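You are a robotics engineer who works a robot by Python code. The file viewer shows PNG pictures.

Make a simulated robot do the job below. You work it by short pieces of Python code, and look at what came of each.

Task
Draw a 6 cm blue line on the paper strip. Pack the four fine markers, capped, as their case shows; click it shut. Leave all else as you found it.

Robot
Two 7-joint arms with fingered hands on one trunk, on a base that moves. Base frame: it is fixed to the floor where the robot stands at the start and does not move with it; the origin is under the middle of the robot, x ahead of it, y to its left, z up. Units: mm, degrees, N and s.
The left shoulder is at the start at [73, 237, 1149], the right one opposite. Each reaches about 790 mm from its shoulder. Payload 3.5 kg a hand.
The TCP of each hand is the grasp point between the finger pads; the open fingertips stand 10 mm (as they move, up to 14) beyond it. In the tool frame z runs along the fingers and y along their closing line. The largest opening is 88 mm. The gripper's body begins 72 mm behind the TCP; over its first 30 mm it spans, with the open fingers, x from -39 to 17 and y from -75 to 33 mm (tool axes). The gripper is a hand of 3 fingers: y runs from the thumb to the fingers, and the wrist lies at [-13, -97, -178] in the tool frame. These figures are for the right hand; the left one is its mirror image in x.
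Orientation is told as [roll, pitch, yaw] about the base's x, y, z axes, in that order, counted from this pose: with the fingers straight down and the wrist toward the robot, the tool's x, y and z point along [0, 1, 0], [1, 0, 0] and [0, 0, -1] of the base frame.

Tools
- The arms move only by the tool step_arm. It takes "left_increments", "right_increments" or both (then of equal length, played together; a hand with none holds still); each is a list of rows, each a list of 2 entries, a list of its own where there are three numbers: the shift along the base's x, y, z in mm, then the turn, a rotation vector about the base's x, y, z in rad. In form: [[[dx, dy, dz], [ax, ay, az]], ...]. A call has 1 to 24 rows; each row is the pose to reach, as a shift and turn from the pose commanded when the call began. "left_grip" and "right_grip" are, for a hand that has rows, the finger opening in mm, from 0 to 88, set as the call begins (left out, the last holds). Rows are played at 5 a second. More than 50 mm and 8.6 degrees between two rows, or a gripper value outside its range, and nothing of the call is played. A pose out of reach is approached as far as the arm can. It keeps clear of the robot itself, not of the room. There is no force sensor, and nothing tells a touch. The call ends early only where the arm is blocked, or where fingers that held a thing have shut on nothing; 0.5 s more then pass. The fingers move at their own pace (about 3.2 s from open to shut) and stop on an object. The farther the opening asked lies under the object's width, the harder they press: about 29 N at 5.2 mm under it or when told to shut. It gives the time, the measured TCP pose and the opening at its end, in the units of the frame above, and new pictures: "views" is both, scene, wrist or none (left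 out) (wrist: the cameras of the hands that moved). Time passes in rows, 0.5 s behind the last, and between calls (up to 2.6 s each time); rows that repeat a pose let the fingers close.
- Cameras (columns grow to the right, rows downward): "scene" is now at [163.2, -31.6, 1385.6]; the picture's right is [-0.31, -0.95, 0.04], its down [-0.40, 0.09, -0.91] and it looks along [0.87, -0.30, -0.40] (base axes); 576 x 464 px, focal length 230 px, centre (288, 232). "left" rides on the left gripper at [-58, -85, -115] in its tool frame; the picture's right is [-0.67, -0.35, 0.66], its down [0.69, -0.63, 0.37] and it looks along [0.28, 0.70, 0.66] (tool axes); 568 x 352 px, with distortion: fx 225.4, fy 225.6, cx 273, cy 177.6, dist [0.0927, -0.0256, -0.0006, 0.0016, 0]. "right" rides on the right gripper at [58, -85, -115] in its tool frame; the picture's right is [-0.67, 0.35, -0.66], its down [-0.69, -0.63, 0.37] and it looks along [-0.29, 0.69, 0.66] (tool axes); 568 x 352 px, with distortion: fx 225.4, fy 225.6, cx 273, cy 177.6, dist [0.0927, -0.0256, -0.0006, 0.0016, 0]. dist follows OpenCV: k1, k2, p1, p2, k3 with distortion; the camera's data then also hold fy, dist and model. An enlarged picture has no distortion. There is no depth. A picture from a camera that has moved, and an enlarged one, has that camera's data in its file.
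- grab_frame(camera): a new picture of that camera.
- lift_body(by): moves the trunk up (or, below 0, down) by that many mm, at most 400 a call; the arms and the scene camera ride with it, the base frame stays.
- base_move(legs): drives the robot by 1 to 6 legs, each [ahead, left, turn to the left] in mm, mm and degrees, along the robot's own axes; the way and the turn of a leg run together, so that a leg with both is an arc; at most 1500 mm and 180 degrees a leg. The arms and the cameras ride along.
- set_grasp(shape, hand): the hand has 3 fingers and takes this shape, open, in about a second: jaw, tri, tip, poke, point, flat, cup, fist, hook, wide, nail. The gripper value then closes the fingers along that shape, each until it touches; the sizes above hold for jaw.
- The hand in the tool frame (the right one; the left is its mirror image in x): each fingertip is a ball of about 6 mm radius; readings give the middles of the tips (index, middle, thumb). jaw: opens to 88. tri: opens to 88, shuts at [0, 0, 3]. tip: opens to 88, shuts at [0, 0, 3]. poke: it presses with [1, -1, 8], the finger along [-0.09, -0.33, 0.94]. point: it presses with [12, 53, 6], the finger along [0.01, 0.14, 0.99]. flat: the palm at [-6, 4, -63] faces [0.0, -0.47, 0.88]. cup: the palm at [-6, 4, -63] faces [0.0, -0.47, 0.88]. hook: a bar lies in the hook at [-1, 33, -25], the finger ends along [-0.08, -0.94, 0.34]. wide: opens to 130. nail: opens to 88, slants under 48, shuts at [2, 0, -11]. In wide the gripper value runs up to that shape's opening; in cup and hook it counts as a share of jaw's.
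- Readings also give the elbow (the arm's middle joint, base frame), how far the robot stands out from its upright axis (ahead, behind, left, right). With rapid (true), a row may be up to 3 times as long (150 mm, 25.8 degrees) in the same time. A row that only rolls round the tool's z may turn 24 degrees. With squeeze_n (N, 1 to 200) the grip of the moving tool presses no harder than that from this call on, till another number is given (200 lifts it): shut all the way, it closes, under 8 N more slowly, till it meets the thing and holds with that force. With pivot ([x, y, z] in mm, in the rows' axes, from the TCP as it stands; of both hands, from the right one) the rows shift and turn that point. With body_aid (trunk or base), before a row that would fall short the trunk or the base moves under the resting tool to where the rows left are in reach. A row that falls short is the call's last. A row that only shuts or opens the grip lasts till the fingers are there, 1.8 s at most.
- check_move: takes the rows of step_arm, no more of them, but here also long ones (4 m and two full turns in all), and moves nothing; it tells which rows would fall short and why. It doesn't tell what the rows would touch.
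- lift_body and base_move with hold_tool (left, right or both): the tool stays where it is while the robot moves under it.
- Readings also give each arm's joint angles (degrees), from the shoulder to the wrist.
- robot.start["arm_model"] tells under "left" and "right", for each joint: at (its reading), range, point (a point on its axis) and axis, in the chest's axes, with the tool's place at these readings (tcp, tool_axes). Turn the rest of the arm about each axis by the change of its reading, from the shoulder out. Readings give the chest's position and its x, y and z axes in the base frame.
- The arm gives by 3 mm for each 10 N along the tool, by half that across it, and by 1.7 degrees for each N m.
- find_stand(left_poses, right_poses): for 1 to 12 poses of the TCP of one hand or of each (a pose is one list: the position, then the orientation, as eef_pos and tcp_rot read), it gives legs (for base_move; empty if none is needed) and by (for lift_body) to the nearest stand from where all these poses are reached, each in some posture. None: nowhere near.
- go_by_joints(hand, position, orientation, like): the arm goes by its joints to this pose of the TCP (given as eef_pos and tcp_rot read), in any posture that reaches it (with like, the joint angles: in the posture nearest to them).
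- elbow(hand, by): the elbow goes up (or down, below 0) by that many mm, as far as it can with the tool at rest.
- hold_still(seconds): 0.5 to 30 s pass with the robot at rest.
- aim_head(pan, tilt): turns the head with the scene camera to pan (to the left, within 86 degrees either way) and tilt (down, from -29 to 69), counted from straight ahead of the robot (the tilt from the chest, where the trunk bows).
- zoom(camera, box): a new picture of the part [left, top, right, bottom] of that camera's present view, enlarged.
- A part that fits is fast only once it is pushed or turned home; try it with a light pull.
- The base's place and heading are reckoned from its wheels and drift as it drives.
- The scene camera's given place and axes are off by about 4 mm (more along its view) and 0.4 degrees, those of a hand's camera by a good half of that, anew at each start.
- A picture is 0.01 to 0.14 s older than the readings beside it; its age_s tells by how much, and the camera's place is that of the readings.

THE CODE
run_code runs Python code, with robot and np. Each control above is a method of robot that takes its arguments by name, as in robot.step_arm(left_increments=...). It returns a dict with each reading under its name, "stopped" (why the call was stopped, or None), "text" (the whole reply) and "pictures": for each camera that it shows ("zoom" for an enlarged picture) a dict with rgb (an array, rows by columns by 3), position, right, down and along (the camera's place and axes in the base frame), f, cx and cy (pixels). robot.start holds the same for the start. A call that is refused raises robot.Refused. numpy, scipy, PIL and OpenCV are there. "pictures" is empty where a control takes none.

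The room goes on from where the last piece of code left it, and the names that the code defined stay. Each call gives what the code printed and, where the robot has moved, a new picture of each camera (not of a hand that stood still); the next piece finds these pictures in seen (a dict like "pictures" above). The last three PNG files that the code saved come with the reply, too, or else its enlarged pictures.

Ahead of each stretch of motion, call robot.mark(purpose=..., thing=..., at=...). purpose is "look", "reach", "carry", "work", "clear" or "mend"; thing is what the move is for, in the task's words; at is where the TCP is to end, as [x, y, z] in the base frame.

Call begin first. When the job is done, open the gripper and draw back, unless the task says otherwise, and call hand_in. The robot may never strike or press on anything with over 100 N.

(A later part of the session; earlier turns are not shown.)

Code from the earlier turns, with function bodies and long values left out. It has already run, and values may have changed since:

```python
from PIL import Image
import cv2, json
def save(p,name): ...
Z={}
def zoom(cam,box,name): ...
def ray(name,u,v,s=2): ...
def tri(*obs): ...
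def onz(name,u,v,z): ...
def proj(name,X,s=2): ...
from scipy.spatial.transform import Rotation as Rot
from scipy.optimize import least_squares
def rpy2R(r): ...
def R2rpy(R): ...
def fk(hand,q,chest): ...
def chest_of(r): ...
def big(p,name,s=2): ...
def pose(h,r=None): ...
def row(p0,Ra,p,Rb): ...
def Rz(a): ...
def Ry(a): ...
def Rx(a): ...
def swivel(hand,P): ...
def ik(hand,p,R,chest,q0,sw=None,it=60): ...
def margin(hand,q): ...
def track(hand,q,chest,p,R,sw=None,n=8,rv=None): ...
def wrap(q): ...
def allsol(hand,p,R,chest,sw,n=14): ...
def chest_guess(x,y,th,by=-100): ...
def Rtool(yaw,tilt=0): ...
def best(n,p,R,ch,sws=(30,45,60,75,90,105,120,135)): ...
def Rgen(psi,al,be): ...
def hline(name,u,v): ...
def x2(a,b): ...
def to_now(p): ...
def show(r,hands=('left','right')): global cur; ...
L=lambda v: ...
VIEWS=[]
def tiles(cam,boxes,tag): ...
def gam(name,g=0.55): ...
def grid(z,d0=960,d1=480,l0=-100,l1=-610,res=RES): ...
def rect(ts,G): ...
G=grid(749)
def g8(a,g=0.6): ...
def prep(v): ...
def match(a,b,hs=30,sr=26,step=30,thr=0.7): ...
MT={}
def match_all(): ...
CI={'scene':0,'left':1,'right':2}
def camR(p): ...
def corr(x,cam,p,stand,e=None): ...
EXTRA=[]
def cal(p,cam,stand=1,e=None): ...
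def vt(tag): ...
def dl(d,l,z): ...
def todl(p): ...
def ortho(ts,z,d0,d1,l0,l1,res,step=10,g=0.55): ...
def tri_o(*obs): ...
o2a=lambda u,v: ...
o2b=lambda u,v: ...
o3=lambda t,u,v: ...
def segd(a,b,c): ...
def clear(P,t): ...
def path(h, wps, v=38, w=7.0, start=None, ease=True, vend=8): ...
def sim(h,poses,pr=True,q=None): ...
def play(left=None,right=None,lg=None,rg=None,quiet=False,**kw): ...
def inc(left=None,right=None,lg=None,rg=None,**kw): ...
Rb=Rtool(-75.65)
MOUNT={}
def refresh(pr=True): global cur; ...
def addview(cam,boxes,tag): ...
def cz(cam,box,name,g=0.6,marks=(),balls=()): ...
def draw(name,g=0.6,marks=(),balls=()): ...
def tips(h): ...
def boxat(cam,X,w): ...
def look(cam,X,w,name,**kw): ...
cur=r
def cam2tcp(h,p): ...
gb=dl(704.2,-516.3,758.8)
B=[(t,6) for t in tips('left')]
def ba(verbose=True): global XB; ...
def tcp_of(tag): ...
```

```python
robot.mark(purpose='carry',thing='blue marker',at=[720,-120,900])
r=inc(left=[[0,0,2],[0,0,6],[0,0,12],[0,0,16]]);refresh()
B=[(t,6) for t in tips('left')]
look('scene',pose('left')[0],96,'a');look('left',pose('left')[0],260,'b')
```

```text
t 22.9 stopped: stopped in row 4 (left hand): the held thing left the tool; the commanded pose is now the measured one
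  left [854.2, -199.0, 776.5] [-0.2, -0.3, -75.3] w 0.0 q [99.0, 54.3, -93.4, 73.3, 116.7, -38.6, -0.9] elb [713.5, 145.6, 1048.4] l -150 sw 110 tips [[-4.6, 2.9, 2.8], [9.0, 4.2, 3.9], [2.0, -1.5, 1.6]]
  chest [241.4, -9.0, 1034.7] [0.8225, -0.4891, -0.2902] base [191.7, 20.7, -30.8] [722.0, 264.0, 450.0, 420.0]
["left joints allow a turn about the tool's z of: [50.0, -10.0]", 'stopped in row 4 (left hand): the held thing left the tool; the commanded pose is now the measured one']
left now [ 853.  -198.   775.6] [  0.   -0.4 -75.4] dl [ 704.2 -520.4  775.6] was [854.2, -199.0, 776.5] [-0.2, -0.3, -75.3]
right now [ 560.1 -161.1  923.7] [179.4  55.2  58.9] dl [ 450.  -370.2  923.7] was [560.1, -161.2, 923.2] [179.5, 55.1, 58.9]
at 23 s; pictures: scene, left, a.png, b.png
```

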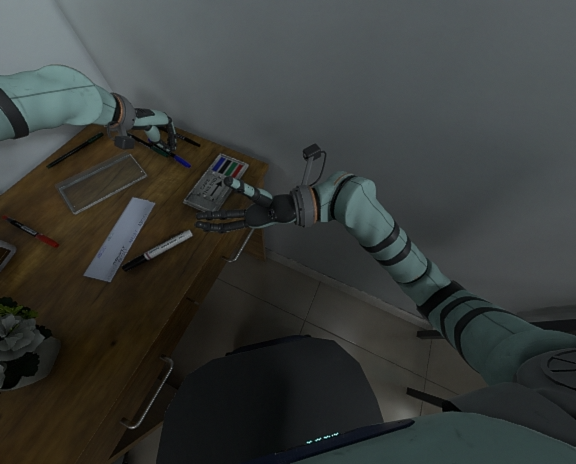

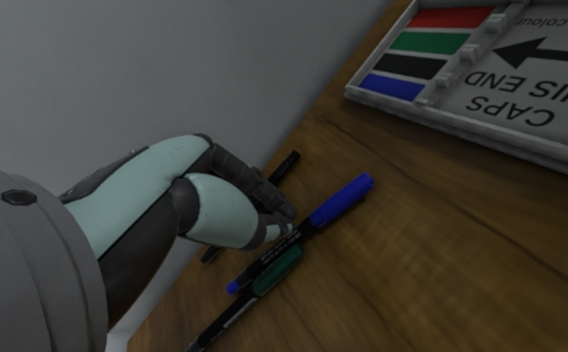

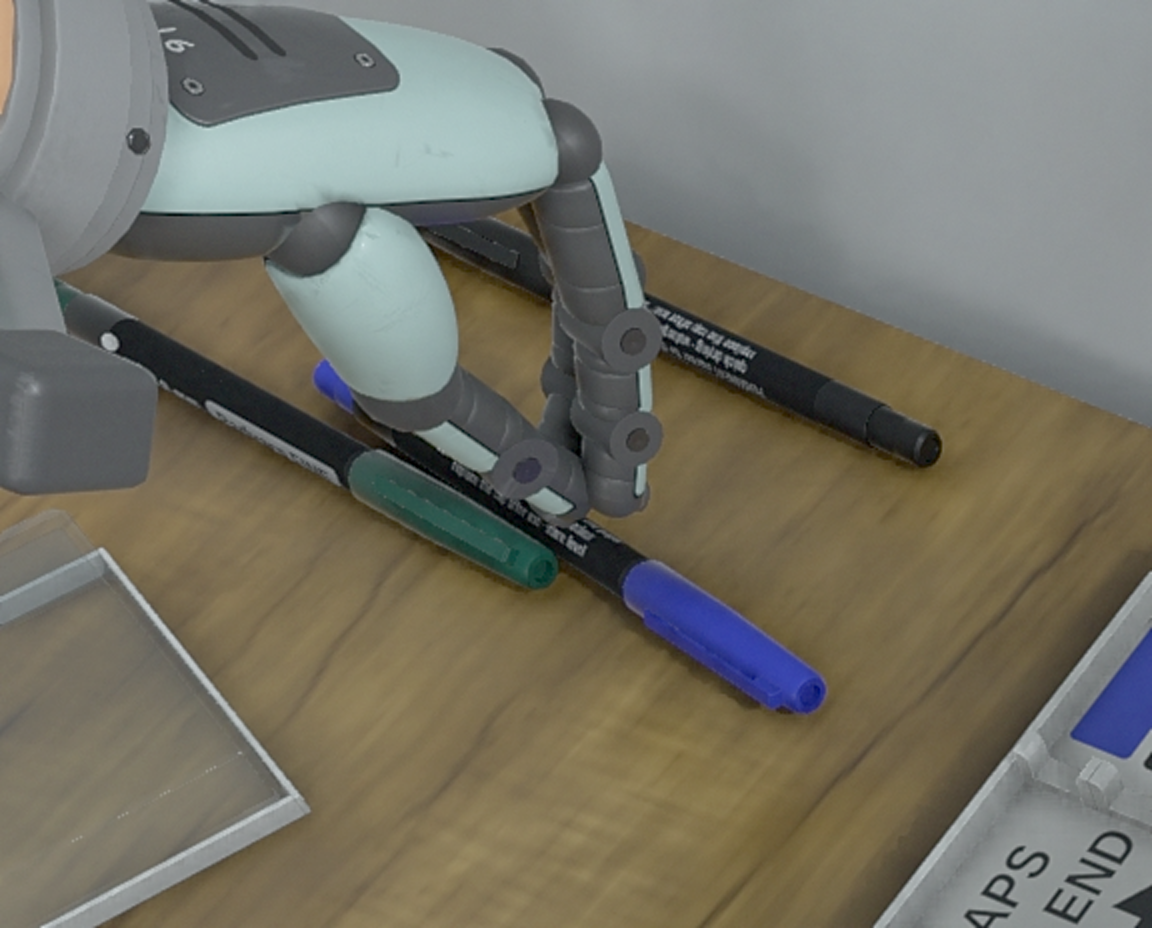

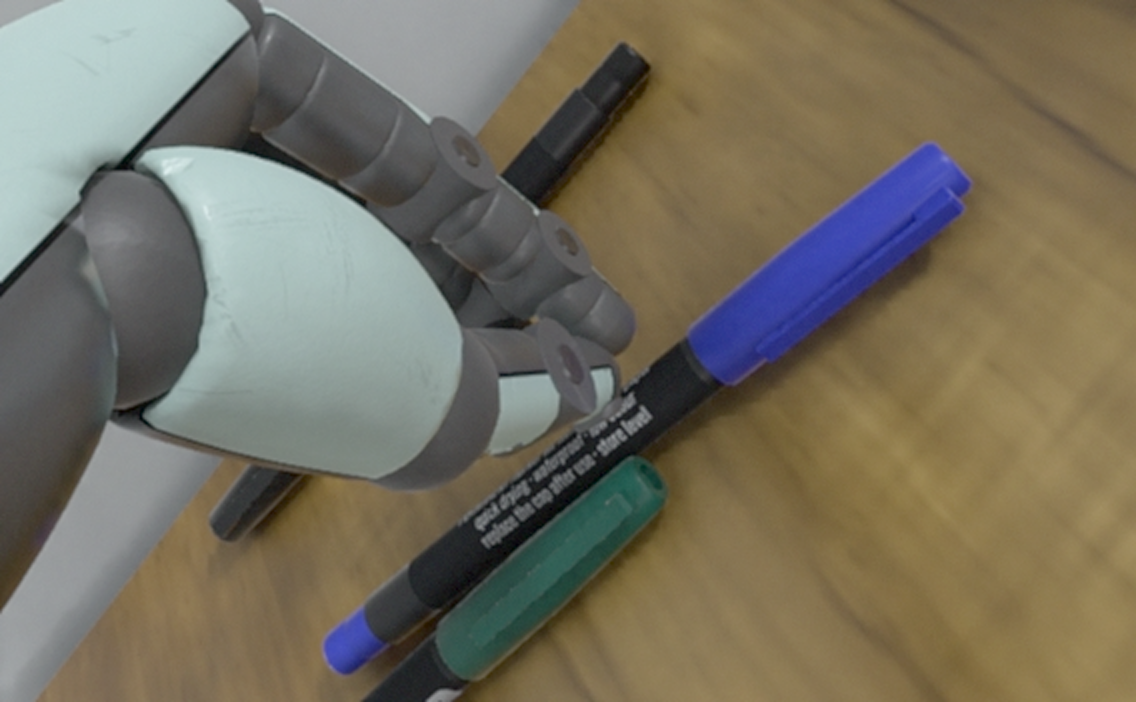

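```python
robot.mark(purpose='mend',thing='blue marker',at=L(dl(704,-517,788)))
r=play(left=path('left',[(dl(705,-517,788),Rb)],v=20),lg=40)
r=robot.set_grasp(shape='nail',hand='left');show(r,['left'])
r=inc(left=[[0,0,-1],[0,0,-2],[0,0,-3],[0,0,-4],[0,0,-5],[0,0,-6],[0,0,-7],[0,0,-8],[0,0,-9],[0,0,-10],[0,0,-11],[0,0,-12]],lg=22);refresh()
B=[(t,6) for t in tips('left')]
look('scene',pose('left')[0],96,'a',balls=B);look('left',pose('left')[0],260,'b',balls=B)
```

```text
t 23.8 stopped: None
  left [852.4, -195.6, 788.3] [-0.4, 0.0, -75.8] w 37.4 q [99.9, 55.3, -92.8, 74.3, 117.8, -40.6, -0.7] elb [711.6, 150.7, 1052.6] l -144 sw 109 tips [[-5.8, 26.4, 4.2], [9.8, 25.9, 2.9], [0.7, -26.3, 2.4]]
  chest [241.7, -8.9, 1034.7] [0.8224, -0.4892, -0.2904] base [191.7, 20.7, -30.8] [732.0, 264.0, 453.0, 420.0]
["left joints allow a turn about the tool's z of: [50.0, -10.0]"]
t 24.7 stopped: None
  left [852.3, -195.6, 788.6] [-0.3, 0.0, -75.7] w 85.6 q [99.9, 55.4, -92.9, 74.4, 117.6, -40.5, -0.5] elb [711.6, 150.7, 1052.6] l -144 sw 109 tips [[0.3, 47.8, 1.5], [8.3, -3.1, -36.7], [0.5, -48.6, 1.7]]
  chest [241.6, -8.9, 1034.7] [0.8225, -0.4892, -0.2903] base [191.7, 20.7, -30.8] [725.0, 264.0, 453.0, 420.0]
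t 27.4 stopped: None
  left [852.4, -194.9, 777.1] [-0.3, 0.0, -75.7] w 22.9 q [98.6, 54.9, -92.6, 73.8, 116.9, -39.6, -1.1] elb [712.9, 148.7, 1043.7] l -147 sw 109 tips [[-2.0, 17.4, -10.5], [7.5, -3.6, -39.9], [-2.4, -18.4, -11.7]]
  chest [241.6, -8.9, 1034.7] [0.8225, -0.4892, -0.2903] base [191.7, 20.7, -30.8] [721.0, 264.0, 452.0, 420.0]
["left joints allow a turn about the tool's z of: [50.0, -10.0]"]
left now [ 852.7 -193.5  777.3] [ -0.2  -0.2 -75.7] dl [ 705.7 -516.2  777.3] was [852.4, -194.9, 777.1] [-0.3, 0.0, -75.7]
right now [ 560.3 -161.1  923.6] [179.4  55.2  58.9] dl [ 450.2 -370.3  923.6] was [560.3, -161.2, 923.1] [179.5, 55.1, 58.9]
at 27 s; pictures: scene, left, a.png, b.png
```

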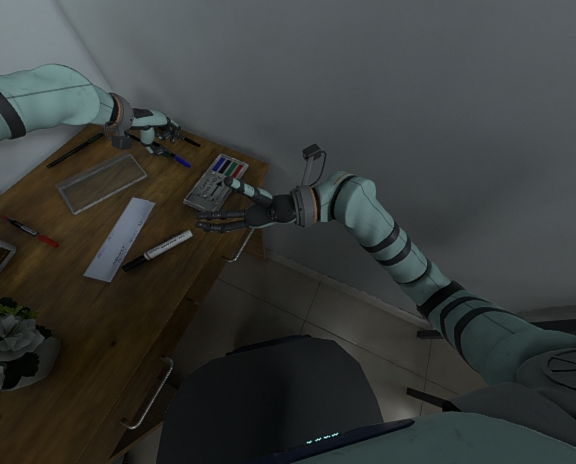

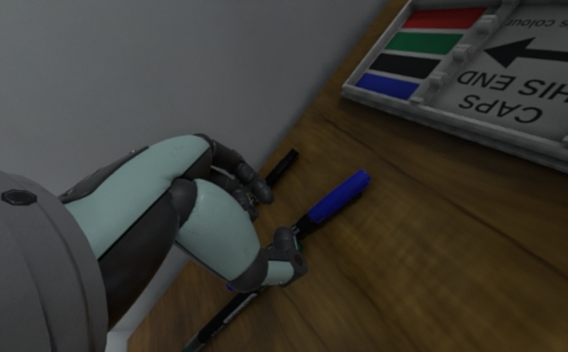

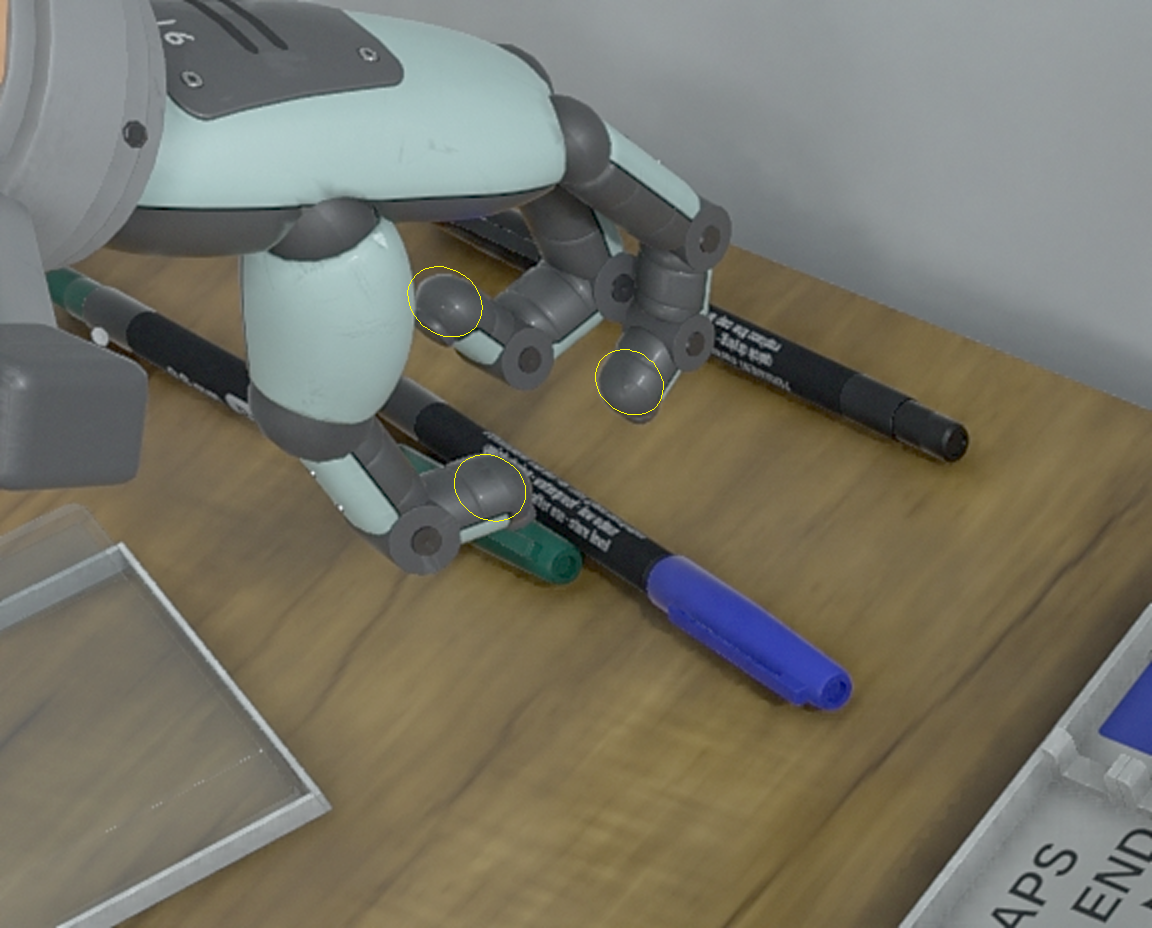

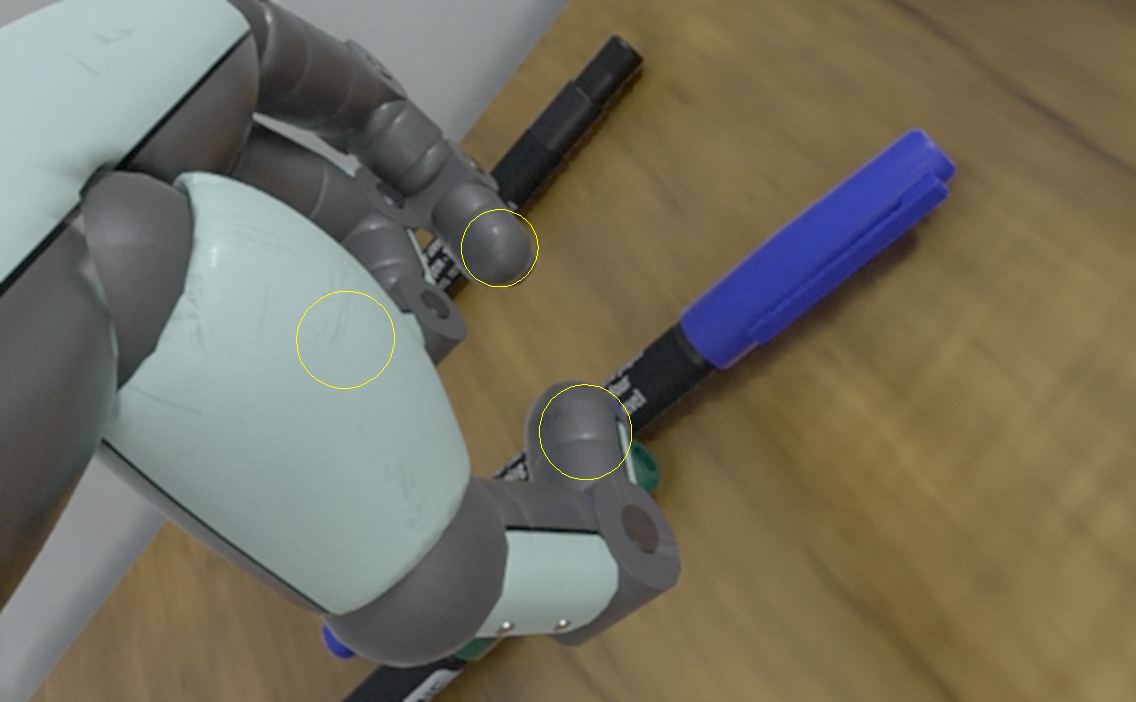

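```python
REF=[v for v in VIEWS if v['tag'] in ('L0','S2','L2','S3','L3','L4','R0')]
def ref_true(v,X):
    k=VIEWS.index(v) if False else [w['tag'] for w in VIEWS].index(v['tag'])
    c,Q=corr(XB,v['cam'],v['tiles'][0],v['stand'],XB[22+6*k:28+6*k]);d=(X-v['tiles'][0]['position'])@Q.T
    return c+d*((DESK-c[2])/d[:,2:])
DESK=749+XB[18]
BOX={'left':[[340,0,568,141],[270,110,470,234],[368,130,568,254],[180,228,380,352],[350,228,550,352],[170,0,370,124]],
     'right':[[0,0,228,141],[98,110,298,234],[0,130,200,254],[188,228,388,352],[18,228,218,352],[198,0,398,124]],
     'scene':[[x,y,x+96,y+77] for x,y in [(0,190),(40,140),(115,110),(170,140),(70,200),(130,190),(60,260)]]}
ERR={}
def register(cam,pr=True):
    global cur
    ps=[robot.zoom(camera=cam,box=b)['pictures']['zoom'] for b in BOX[cam]]
    v=dict(tiles=ps);v['rect'],v['mask']=rect(ps,G);prep(v);A=[];Bm=[]
    for w in REF:
        M=match(w,v,hs=24,step=20,sr=20)
        if len(M):A.append(ref_true(w,M[:,0]));Bm.append(M[:,1])
    if not A: print(cam,'no match');ERR[cam]=(ps[0]['position'].copy(),np.zeros(6));return [cal(p,cam) for p in ps]
    A=np.vstack(A);Bm=np.vstack(Bm);sig=np.array([.9,.9,.9,.1,.1,.1])
    def f(e,raw=False):
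        c,Q=corr(XB,cam,ps[0],1,e);d=(Bm-ps[0]['position'])@Q.T;x=((c+d*((DESK-c[2])/d[:,2:]))-A)[:,:2].ravel()
        if raw:return x
        x=x/0.4;return np.r_[x/(1+x*x)**0.4,e/sig]
    e=least_squares(lambda e:np.r_[f(e,True)/0.4,e/sig],np.zeros(6),loss='soft_l1').x
    e=least_squares(f,e).x;ERR[cam]=(ps[0]['position'].copy(),e)
    if pr:
        with np.printoptions(precision=2):print(cam,'reg n',len(A),'e',e,'res',np.median(np.abs(f(e,True))).round(2))
    if cam!='scene':
        p=ps[0];R=cv2.Rodrigues(np.radians(e[3:]))[0]@camR(p)@MOUNT[cam][1].T;t=p['position']+e[:3]-R@MOUNT[cam][0]
        cur=dict(cur);cur[cam+'_eef_pos']=L(t);cur[cam+'_tcp_rot']=L(R2rpy(R))
        if pr:print('  tcp',t,'dl',todl(t),R2rpy(R))
    return [cal(p,cam,1,e) for p in ps]
def cz(cam,box,name,g=0.6,marks=(),balls=()):
    p=robot.zoom(camera=cam,box=[int(v) for v in box])['pictures']['zoom']
    e=ERR[cam][1] if cam in ERR and np.abs(ERR[cam][0]-p['position']).max()<0.05 else None
    Z[name]=cal(p,cam,1,e);draw(name,g,marks,balls);return Z[name]
TL=register('left');TS=register('scene')
Image.fromarray(np.hstack([ortho(t,755,800,635,-485,-550,0.15) for t in (vt('L3'),TL,TS)])).save('o1.png')
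```

```text
left reg n 433 e [-1.84  0.46 -0.68  0.03 -0.   -0.04] res 0.04
  tcp [ 850.8 -193.   776.5] dl [ 704.1 -515.   776.5] [ -0.2  -0.1 -75.7]
scene reg n 1485 e [-0.49  0.49  0.02 -0.01 -0.02 -0.02] res 0.04
at 27 s; pictures: o1.png
```

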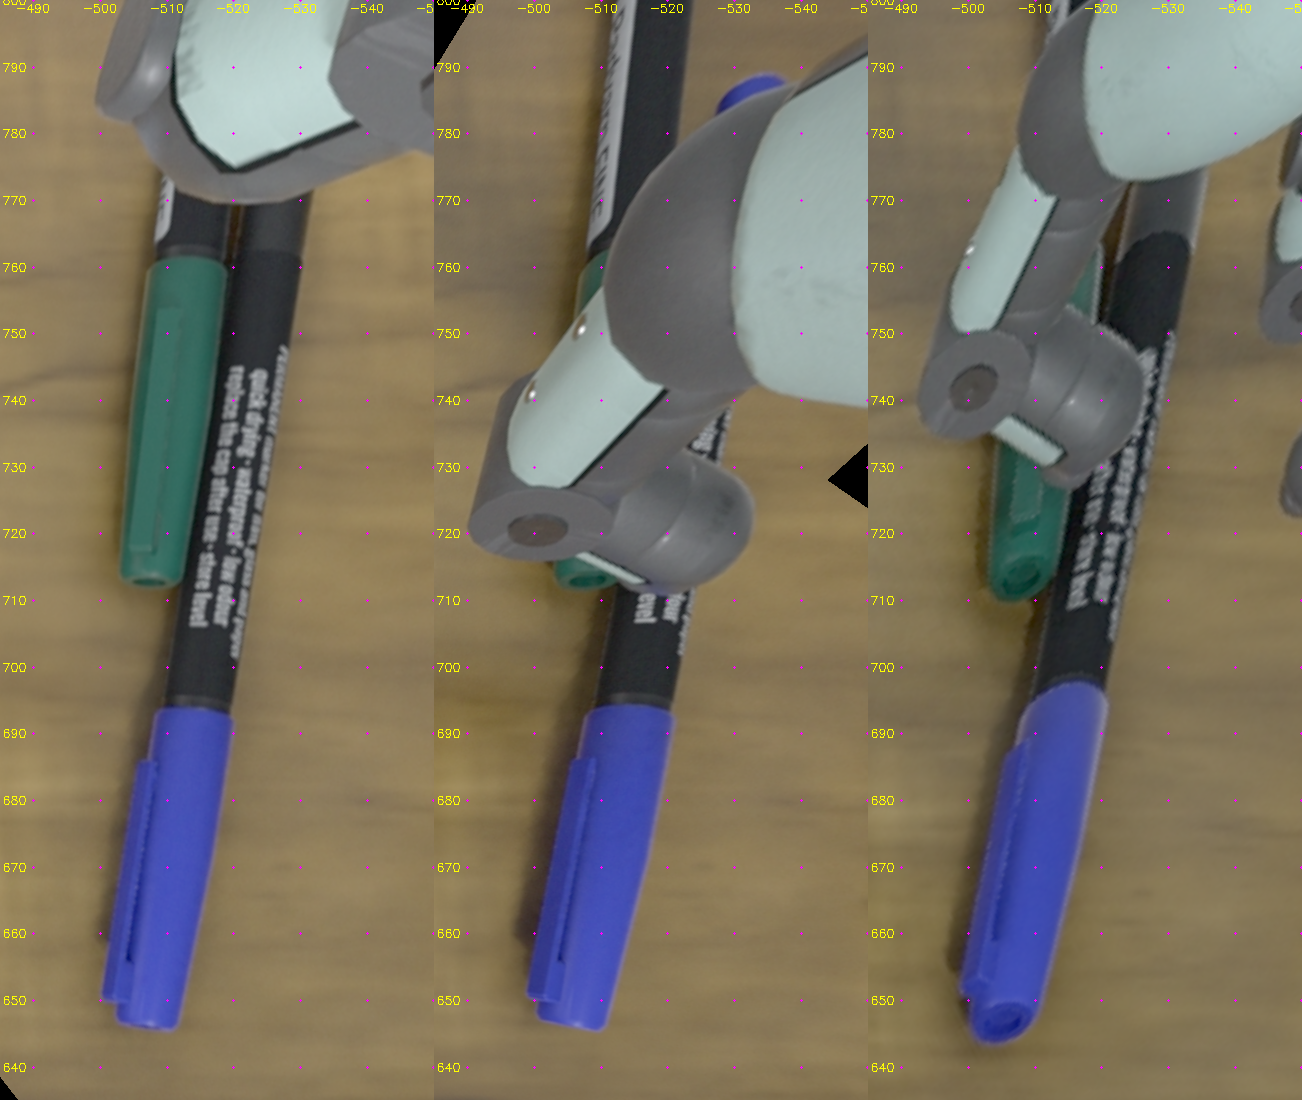

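```python
t,R=pose('left')
look('scene',t+[0,0,8],96,'a');look('left',t+[0,0,12],130,'b')
def tri_c(*obs):
    A=np.zeros((3,3));b=np.zeros(3);Rr=[]
    for c,X in obs:
        d=np.array(X)-c;d/=np.linalg.norm(d);M=np.eye(3)-np.outer(d,d);A+=M;b+=M@c;Rr.append((c,M))
    x=np.linalg.solve(A,b);return x,np.array([np.linalg.norm(M@(x-c)) for c,M in Rr])
for n,a,b in [('screw',(720.65,-500.6),(741.8,-500.9)),('nail',(711.8,-518.9),(728.3,-515.3)),('ball',(722,-524.2),(739.3,-518.3))]:
    x,e=tri_c((TL[0]['position'],dl(*a,755)),(TS[0]['position'],dl(*b,755)));print(n,todl(x),R.T@(x-t),e)
def crop(name,box,s=3,out='c'):
    im=Image.open(name+'.png').crop(box);im.resize((im.width*s,im.height*s),Image.BICUBIC).save(out+'.png')
crop('a',(380,280,760,640))
```

```text
screw [ 704.  -478.8  793.1] [ -5.9 -35.7 -16.6] [0. 0.]
nail [ 701.  -498.2  783.7] [ -5.8 -16.1  -7.2] [0.4 0.4]
ball [ 706.6 -498.2  788.7] [ -0.2 -17.  -12.2] [0.7 0.7]
at 27 s; pictures: a.png, b.png, c.png
```

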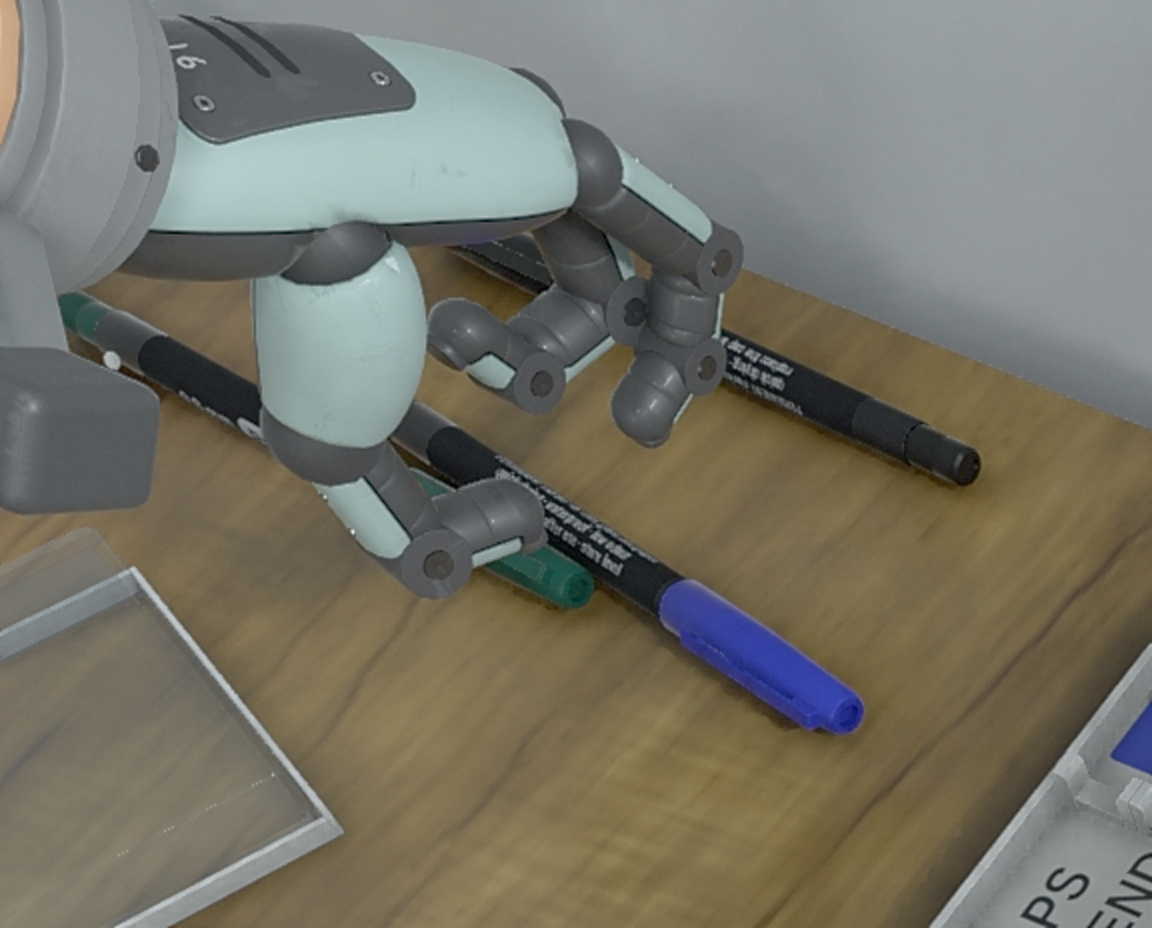

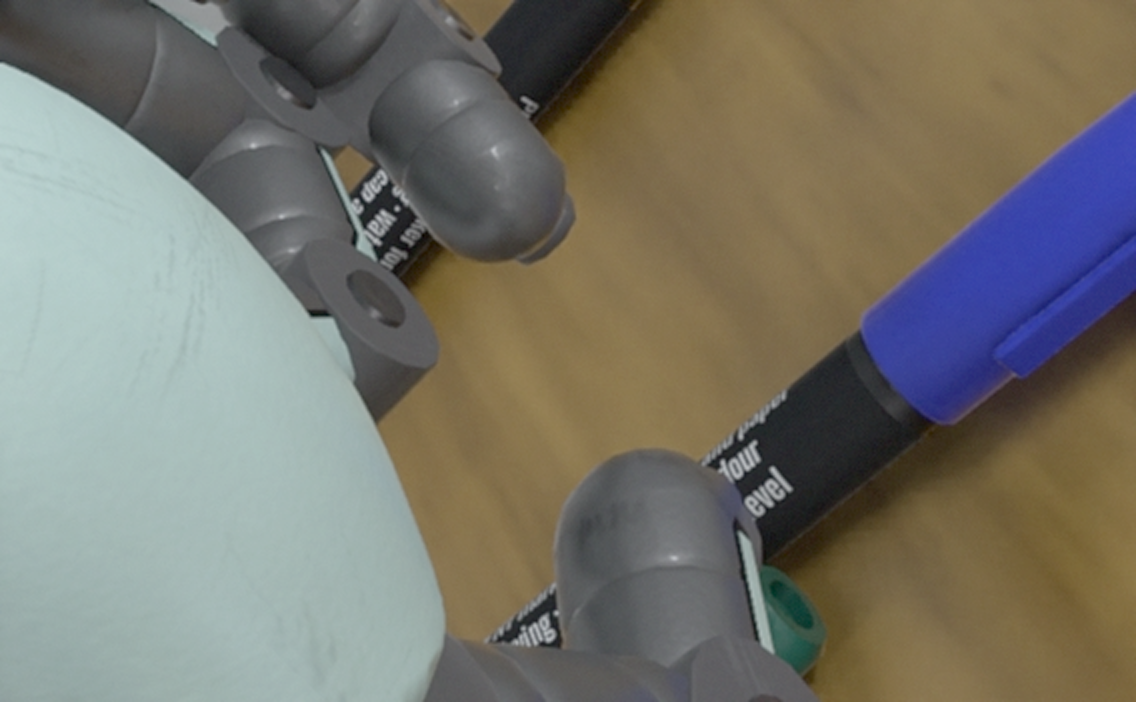

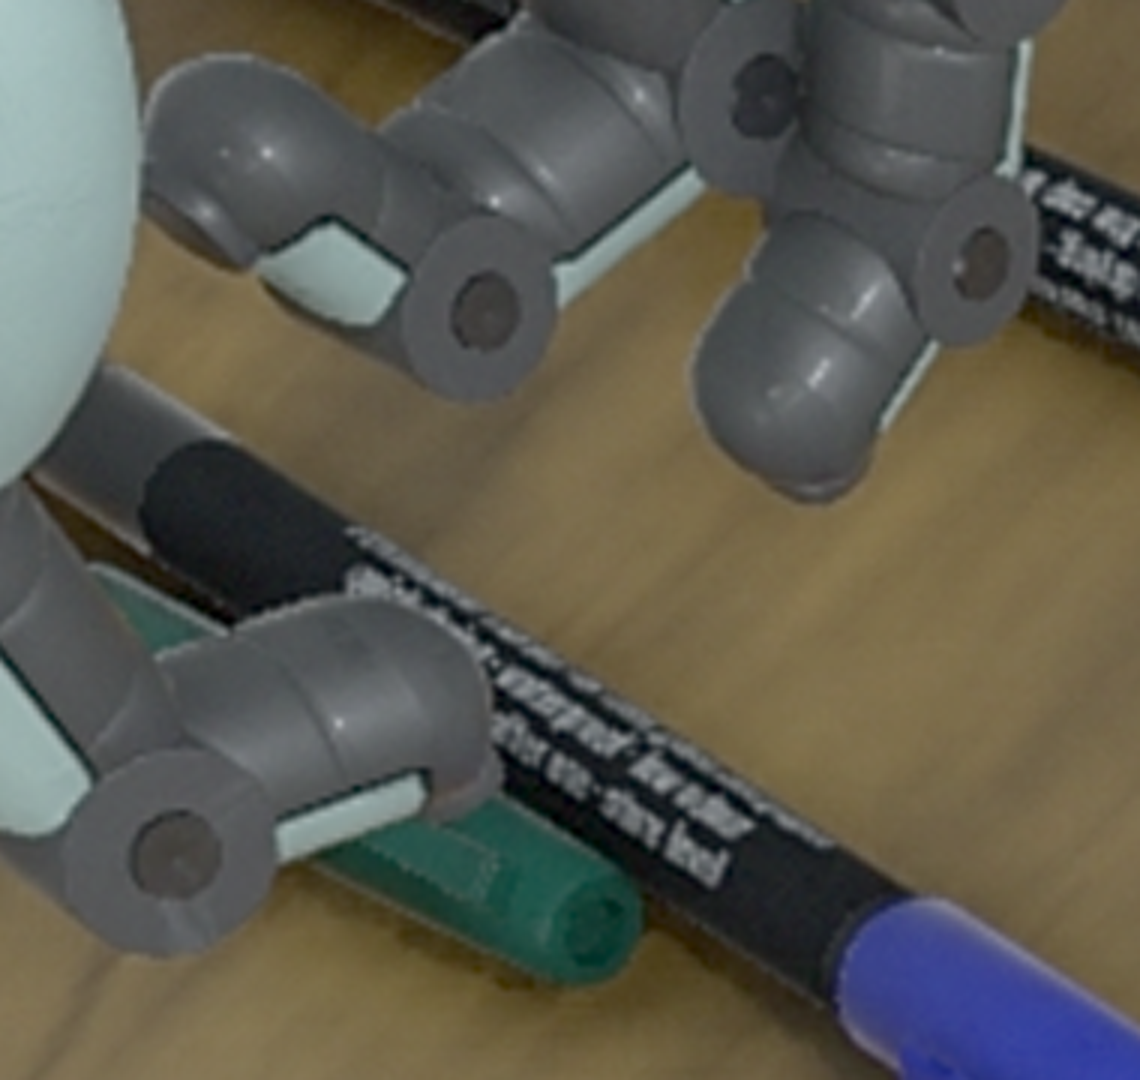

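```python
Rb=Rtool(-77.5);gb=dl(704.6,-516.6,742.8)
robot.mark(purpose='reach',thing='blue marker',at=L(gb))
r=play(left=path('left',[(gb+[0,0,14],Rb),(gb,Rb)],v=16,vend=3));TL=register('left')
r=inc(left=[[0,0,0]],lg=0,squeeze_n=5);TL=register('left')
look('scene',pose('left')[0]+[0,0,10],96,'a');look('left',pose('left')[0]+[0,0,10],160,'b')
```

```text
t 28.6 stopped: None
  left [853.4, -196.5, 745.3] [-0.1, 0.1, -77.0] w 22.9 q [94.3, 52.0, -90.7, 69.9, 116.9, -38.4, -6.2] elb [714.7, 140.5, 1021.9] l -155 sw 108 tips [[-2.0, 17.4, -10.5], [7.5, -3.6, -39.9], [-2.4, -18.4, -11.7]]
  chest [241.1, -7.6, 1035.4] [0.8227, -0.4893, -0.2895] base [191.7, 20.7, -30.8] [722.0, 264.0, 445.0, 420.0]
["left joints allow a turn about the tool's z of: [40.0, -10.0]"]
left reg n 324 e [-1.71  0.44 -0.87  0.03  0.02 -0.02] res 0.04
  tcp [ 851.8 -194.1  744.3] dl [ 704.7 -516.5  744.3] [  0.    0.1 -77.1]
t 30.3 stopped: None
  left [853.6, -196.7, 744.9] [-0.1, 0.1, -77.0] w 7.8 q [94.3, 52.0, -90.7, 69.9, 116.9, -38.3, -6.2] elb [714.7, 140.5, 1021.9] l -155 sw 108 tips [[-3.3, 8.4, -10.4], [6.9, -3.2, -45.0], [-1.7, -10.8, -13.8]]
  chest [241.3, -7.8, 1035.2] [0.8226, -0.4892, -0.2898] base [191.7, 20.7, -30.8] [720.0, 264.0, 444.0, 420.0]
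["left joints allow a turn about the tool's z of: [40.0, -10.0]"]
left reg n 329 e [-1.74  0.42 -1.11  0.02 -0.03 -0.02] res 0.05
  tcp [ 852.1 -194.5  743.7] dl [ 704.8 -516.9  743.7] [  0.1   0.  -77.1]
at 30 s; pictures: scene, left, a.png, b.png
```

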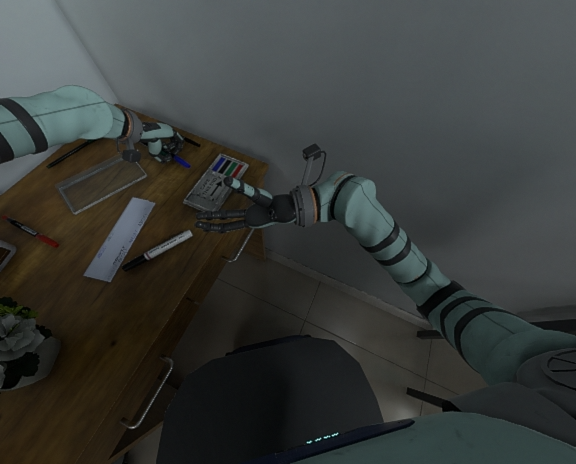

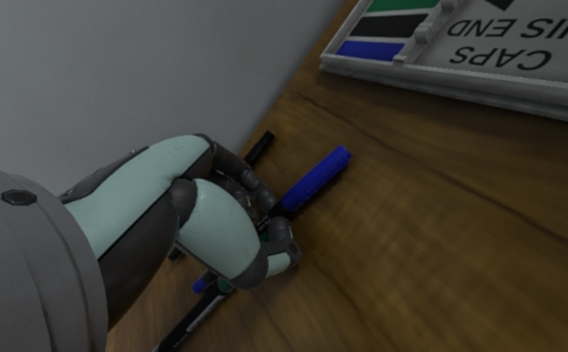

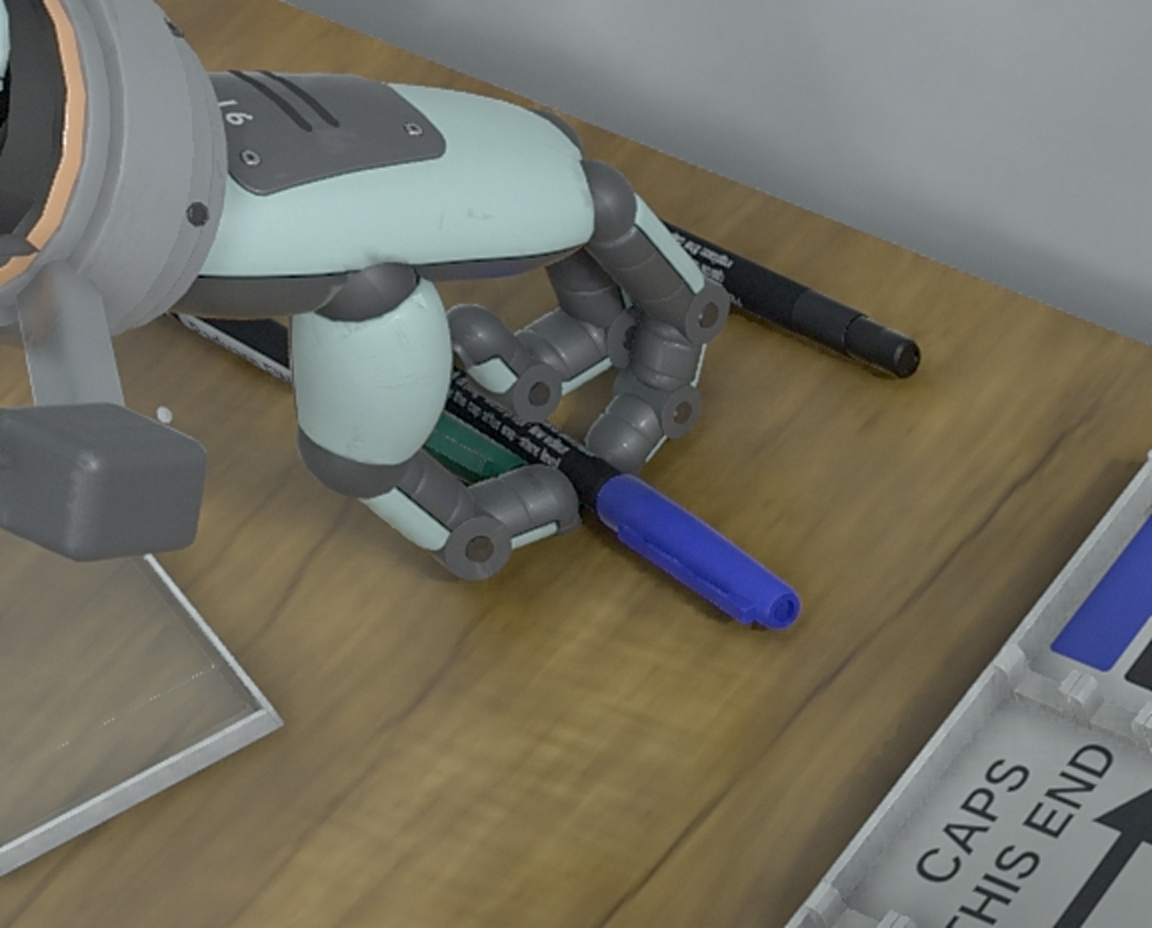

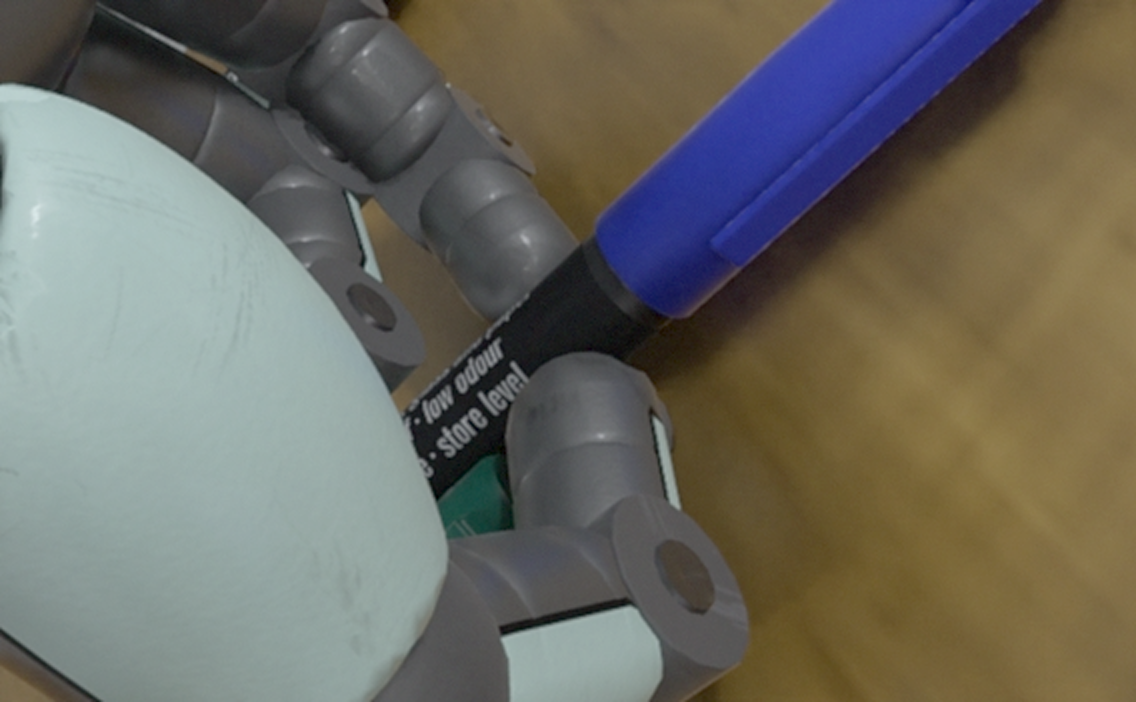

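```python
robot.mark(purpose='carry',thing='blue marker',at=[720,-120,890])
r=inc(left=[[0,0,4],[0,0,12],[0,0,20],[0,0,28]]);TL=register('left')
look('scene',pose('left')[0]+[0,0,10],96,'a');look('left',pose('left')[0]+[0,0,10],300,'b')
```

```text
t 31.5 stopped: None
  left [853.3, -196.1, 770.4] [-0.2, 0.2, -77.5] w 6.5 q [96.6, 54.0, -90.0, 72.2, 117.6, -41.3, -4.2] elb [713.7, 146.9, 1039.2] l -149 sw 107 tips [[-3.3, 8.4, -10.4], [7.8, -1.8, -48.5], [-1.8, -10.8, -11.7]]
  chest [242.5, -9.0, 1035.1] [0.8225, -0.4892, -0.2903] base [191.7, 20.7, -30.8] [719.0, 264.0, 450.0, 420.0]
["left joints allow a turn about the tool's z of: [40.0, -10.0]"]
left reg n 337 e [ 0.22 -0.18  0.25 -0.1   0.05  0.03] res 0.04
  tcp [ 851.4 -193.7  770. ] dl [ 704.4 -515.9  770. ] [ -0.    0.1 -77.6]
at 32 s; pictures: scene, left, a.png, b.png
```

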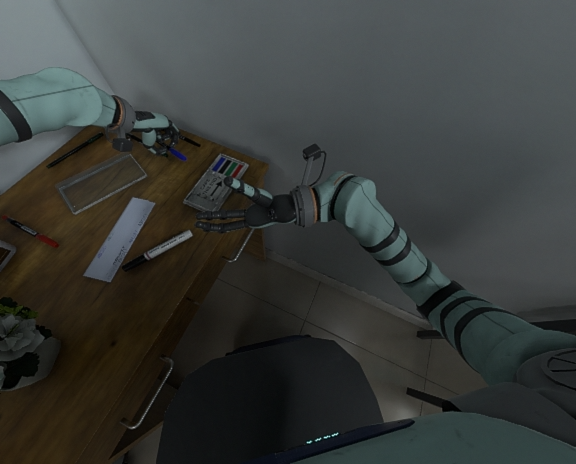

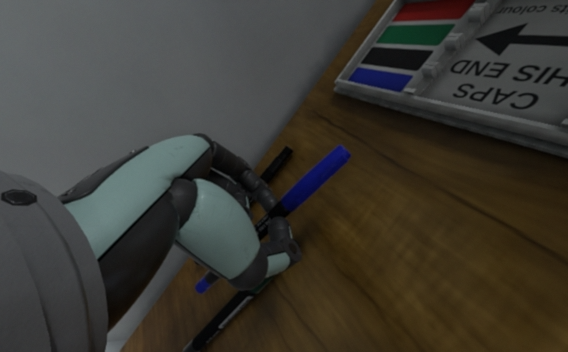

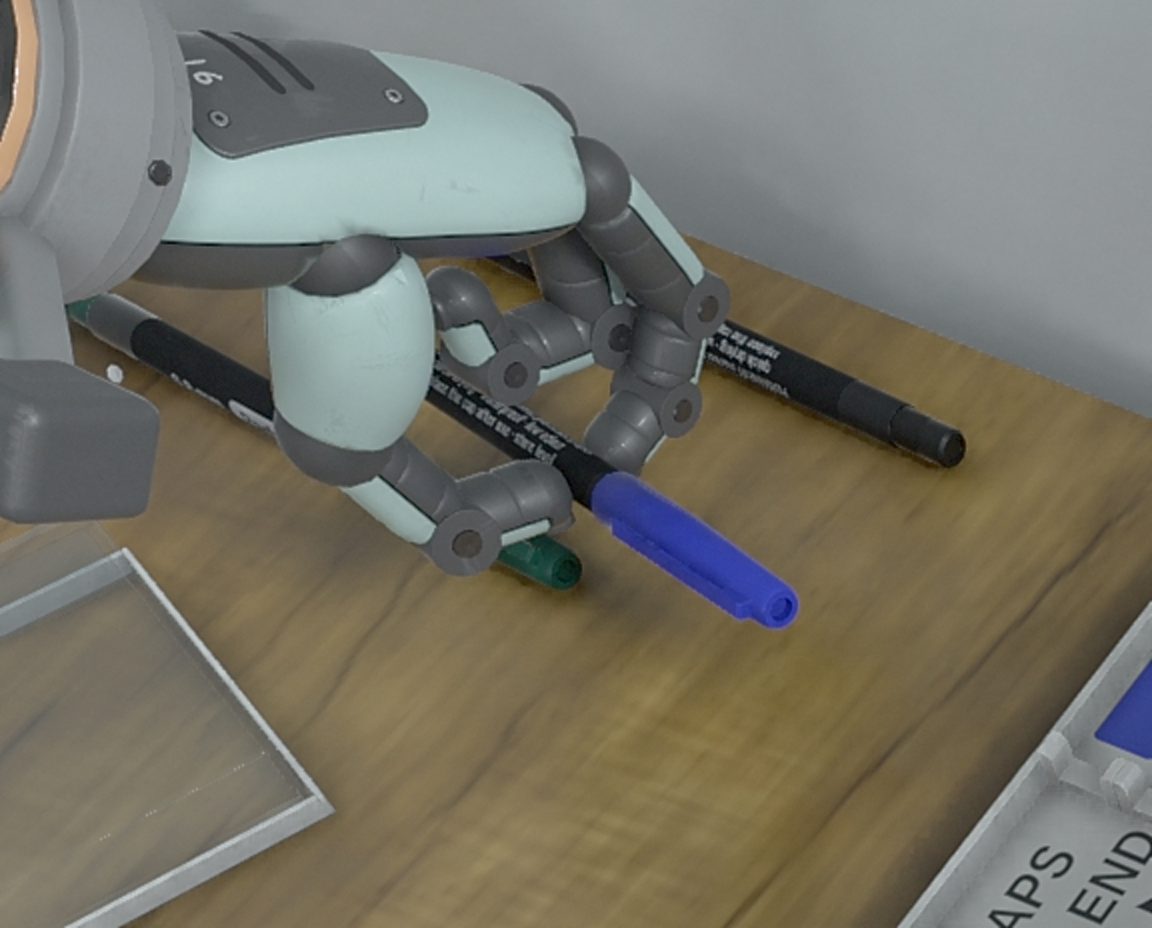

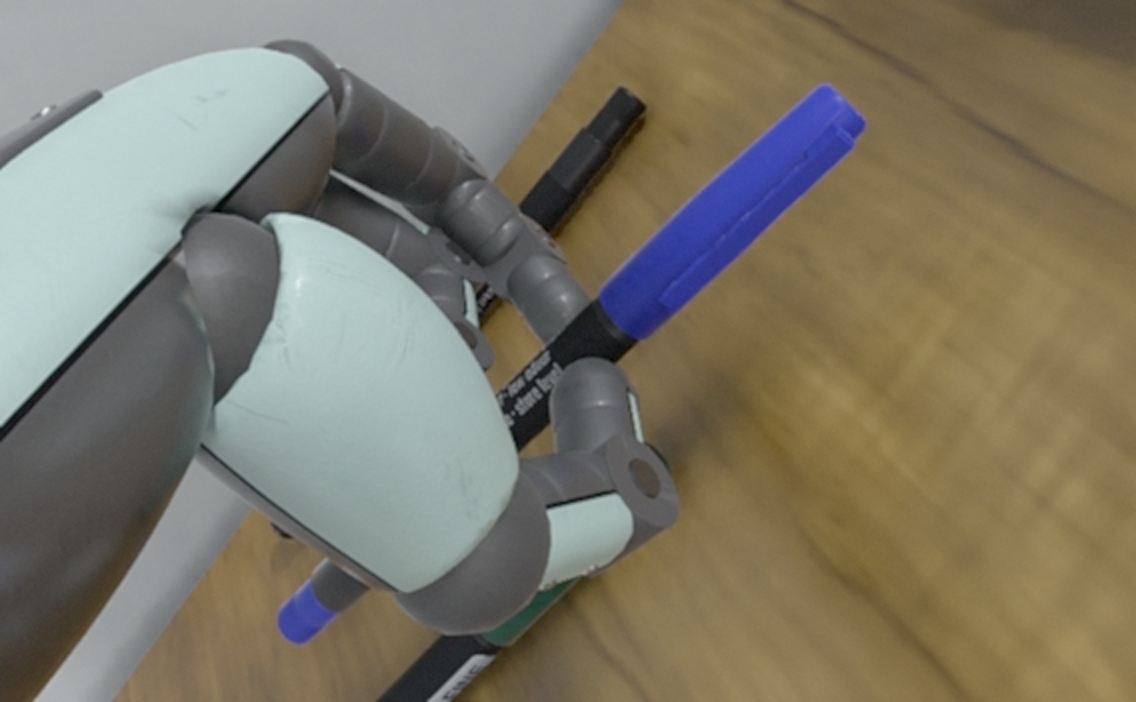

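```python
for H in [np.array([735,-125,880.])]:
 for psi in [-105,-112,-120]:
  RL=Rgen(psi,0,0);print(H,psi)
  q=sim('left',path('left',[(H-[0,0,11],RL)]))
  for d in [125,135]:
    RR=Rgen(psi,0,d);qq=sim('right',path('right',[(H-RL[:,0]*35,RR)]));P=fk('right',qq,chest_of(cur))[2];print('    ',todl(P[3]),todl(P[5]))
RL=Rgen(-112,0,0);q=sim('left',path('left',[(H-[0,0,11],RL)]))
nib=dl(673,-320,753.7)
for psi in [-100,-120,-140]:
  for be in [15,30,45,60]:
    R=Rgen(psi,58,be);print(psi,be,end=' ');sim('left',path('left',[(nib+R[:,0]*55,R)],start=(H,RL)),q=q)
```

```text
[ 735. -125.  880.] -105
sim 7 rows; end q [101.  74. -83. 104. 132. -56. -17.] sw 102.0 min margin/obst/sw/wall [ 32.  41. 102.  91.]
sim 7 rows; end q [ 58.  10. -27.  74. 132. -79. 128.] sw 29.0 min margin/obst/sw/wall [ 22. 257.  29.  35.]
     [ 190.4 -453.5  813.9] [ 462.6 -534.8  857.4]
sim 7 rows; end q [ 55.   5. -24.  69. 139. -81. 120.] sw 22.0 min margin/obst/sw/wall [ 22. 254.  22.  41.]
     [ 197.7 -431.   802.5] [ 466.9 -529.3  822.8]
[ 735. -125.  880.] -112
sim 8 rows; end q [ 98.  72. -80. 100. 137. -61. -25.] sw 100.0 min margin/obst/sw/wall [ 27.  40. 100.  90.]
sim 7 rows; end q [ 53.   9. -27.  81. 122. -70. 131.] sw 26.0 min margin/obst/sw/wall [ 22. 248.  26.  56.]
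     [ 177.  -440.5  797.2] [ 448.2 -514.   857.4]
sim 7 rows; end q [ 50.   4. -23.  76. 129. -72. 120.] sw 18.0 min margin/obst/sw/wall [ 22. 245.  18.  61.]
     [ 184.5 -414.3  785.5] [ 453.1 -509.1  822.8]
[ 735. -125.  880.] -120
sim 9 rows; end q [ 97.  70. -77.  97. 143. -68. -32.] sw 99.0 min margin/obst/sw/wall [21. 39. 99. 89.]
sim 7 rows; end q [ 49.   8. -27.  88. 109. -61. 135.] sw 23.0 min margin/obst/sw/wall [ 21. 237.  23.  82.]
     [ 165.5 -423.5  781.5] [ 434.9 -488.4  857.4]
sim 7 rows; end q [ 45.   2. -23.  83. 118. -62. 121.] sw 14.0 min margin/obst/sw/wall [ 22. 235.  14.  86.]
     [ 173.3 -392.9  770. ] [ 440.6 -484.2  822.8]
sim 8 rows; end q [ 98.  72. -80. 100. 137. -61. -25.] sw 100.0 min margin/obst/sw/wall [ 27.  40. 100.  90.]
-100 15 sim 12 rows; end q [ 79.  80. -88. 137.  24. -78.  48.] sw 106.0 min margin/obst/sw/wall [  7.  -4. 101. 196.]
-100 30 sim 13 rows; end q [  93.   69.  -99.  133.   47. -103.   63.] sw 109.0 min margin/obst/sw/wall [ 10.  31. 101. 195.]
-100 45 sim 14 rows; end q [ 106.   56. -111.  125.   71. -118.   80.] sw 117.0 min margin/obst/sw/wall [ 16.  64. 101. 195.]
-100 60 sim 15 rows; end q [ 117.   43. -122.  114.   92. -119.   88.] sw 130.0 min margin/obst/sw/wall [ 23.  73. 101. 195.]
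-120 15 sim 11 rows; end q [ 65.  88. -74. 134.  13. -44.  24.] sw 106.0 min margin/obst/sw/wall [ 10. -13. 100. 196.]
-120 30 sim 12 rows; end q [ 81.  79. -89. 136.  26. -75.  36.] sw 106.0 min margin/obst/sw/wall [  8.   2. 100. 195.]
-120 45 sim 13 rows; end q [  94.   67. -100.  133.   45. -103.   54.] sw 109.0 min margin/obst/sw/wall [ 10.  29. 101. 195.]
-120 60 sim 14 rows; end q [ 105.   54. -112.  125.   69. -121.   74.] sw 117.0 min margin/obst/sw/wall [ 16.  60. 101. 195.]
-140 15 sim 12 rows; end q [ 54.  91. -60. 127.  33. -13. -24.] sw 106.0 min margin/obst/sw/wall [ 17.  -2. 100. 195.]
-140 30 sim 12 rows; end q [ 67.  87. -75. 134.  17. -43.  10.] sw 106.0 min margin/obst/sw/wall [ 10.  -9. 100. 195.]
-140 45 sim 13 rows; end q [ 80.  78. -89. 137.  25. -75.  26.] sw 106.0 min margin/obst/sw/wall [  7.  -2. 100. 195.]
-140 60 sim 14 rows; end q [  92.   66. -101.  134.   41. -105.   46.] sw 108.0 min margin/obst/sw/wall [  9.  19. 101. 195.]
at 32 s; pictures: none, as the robot has not moved
```

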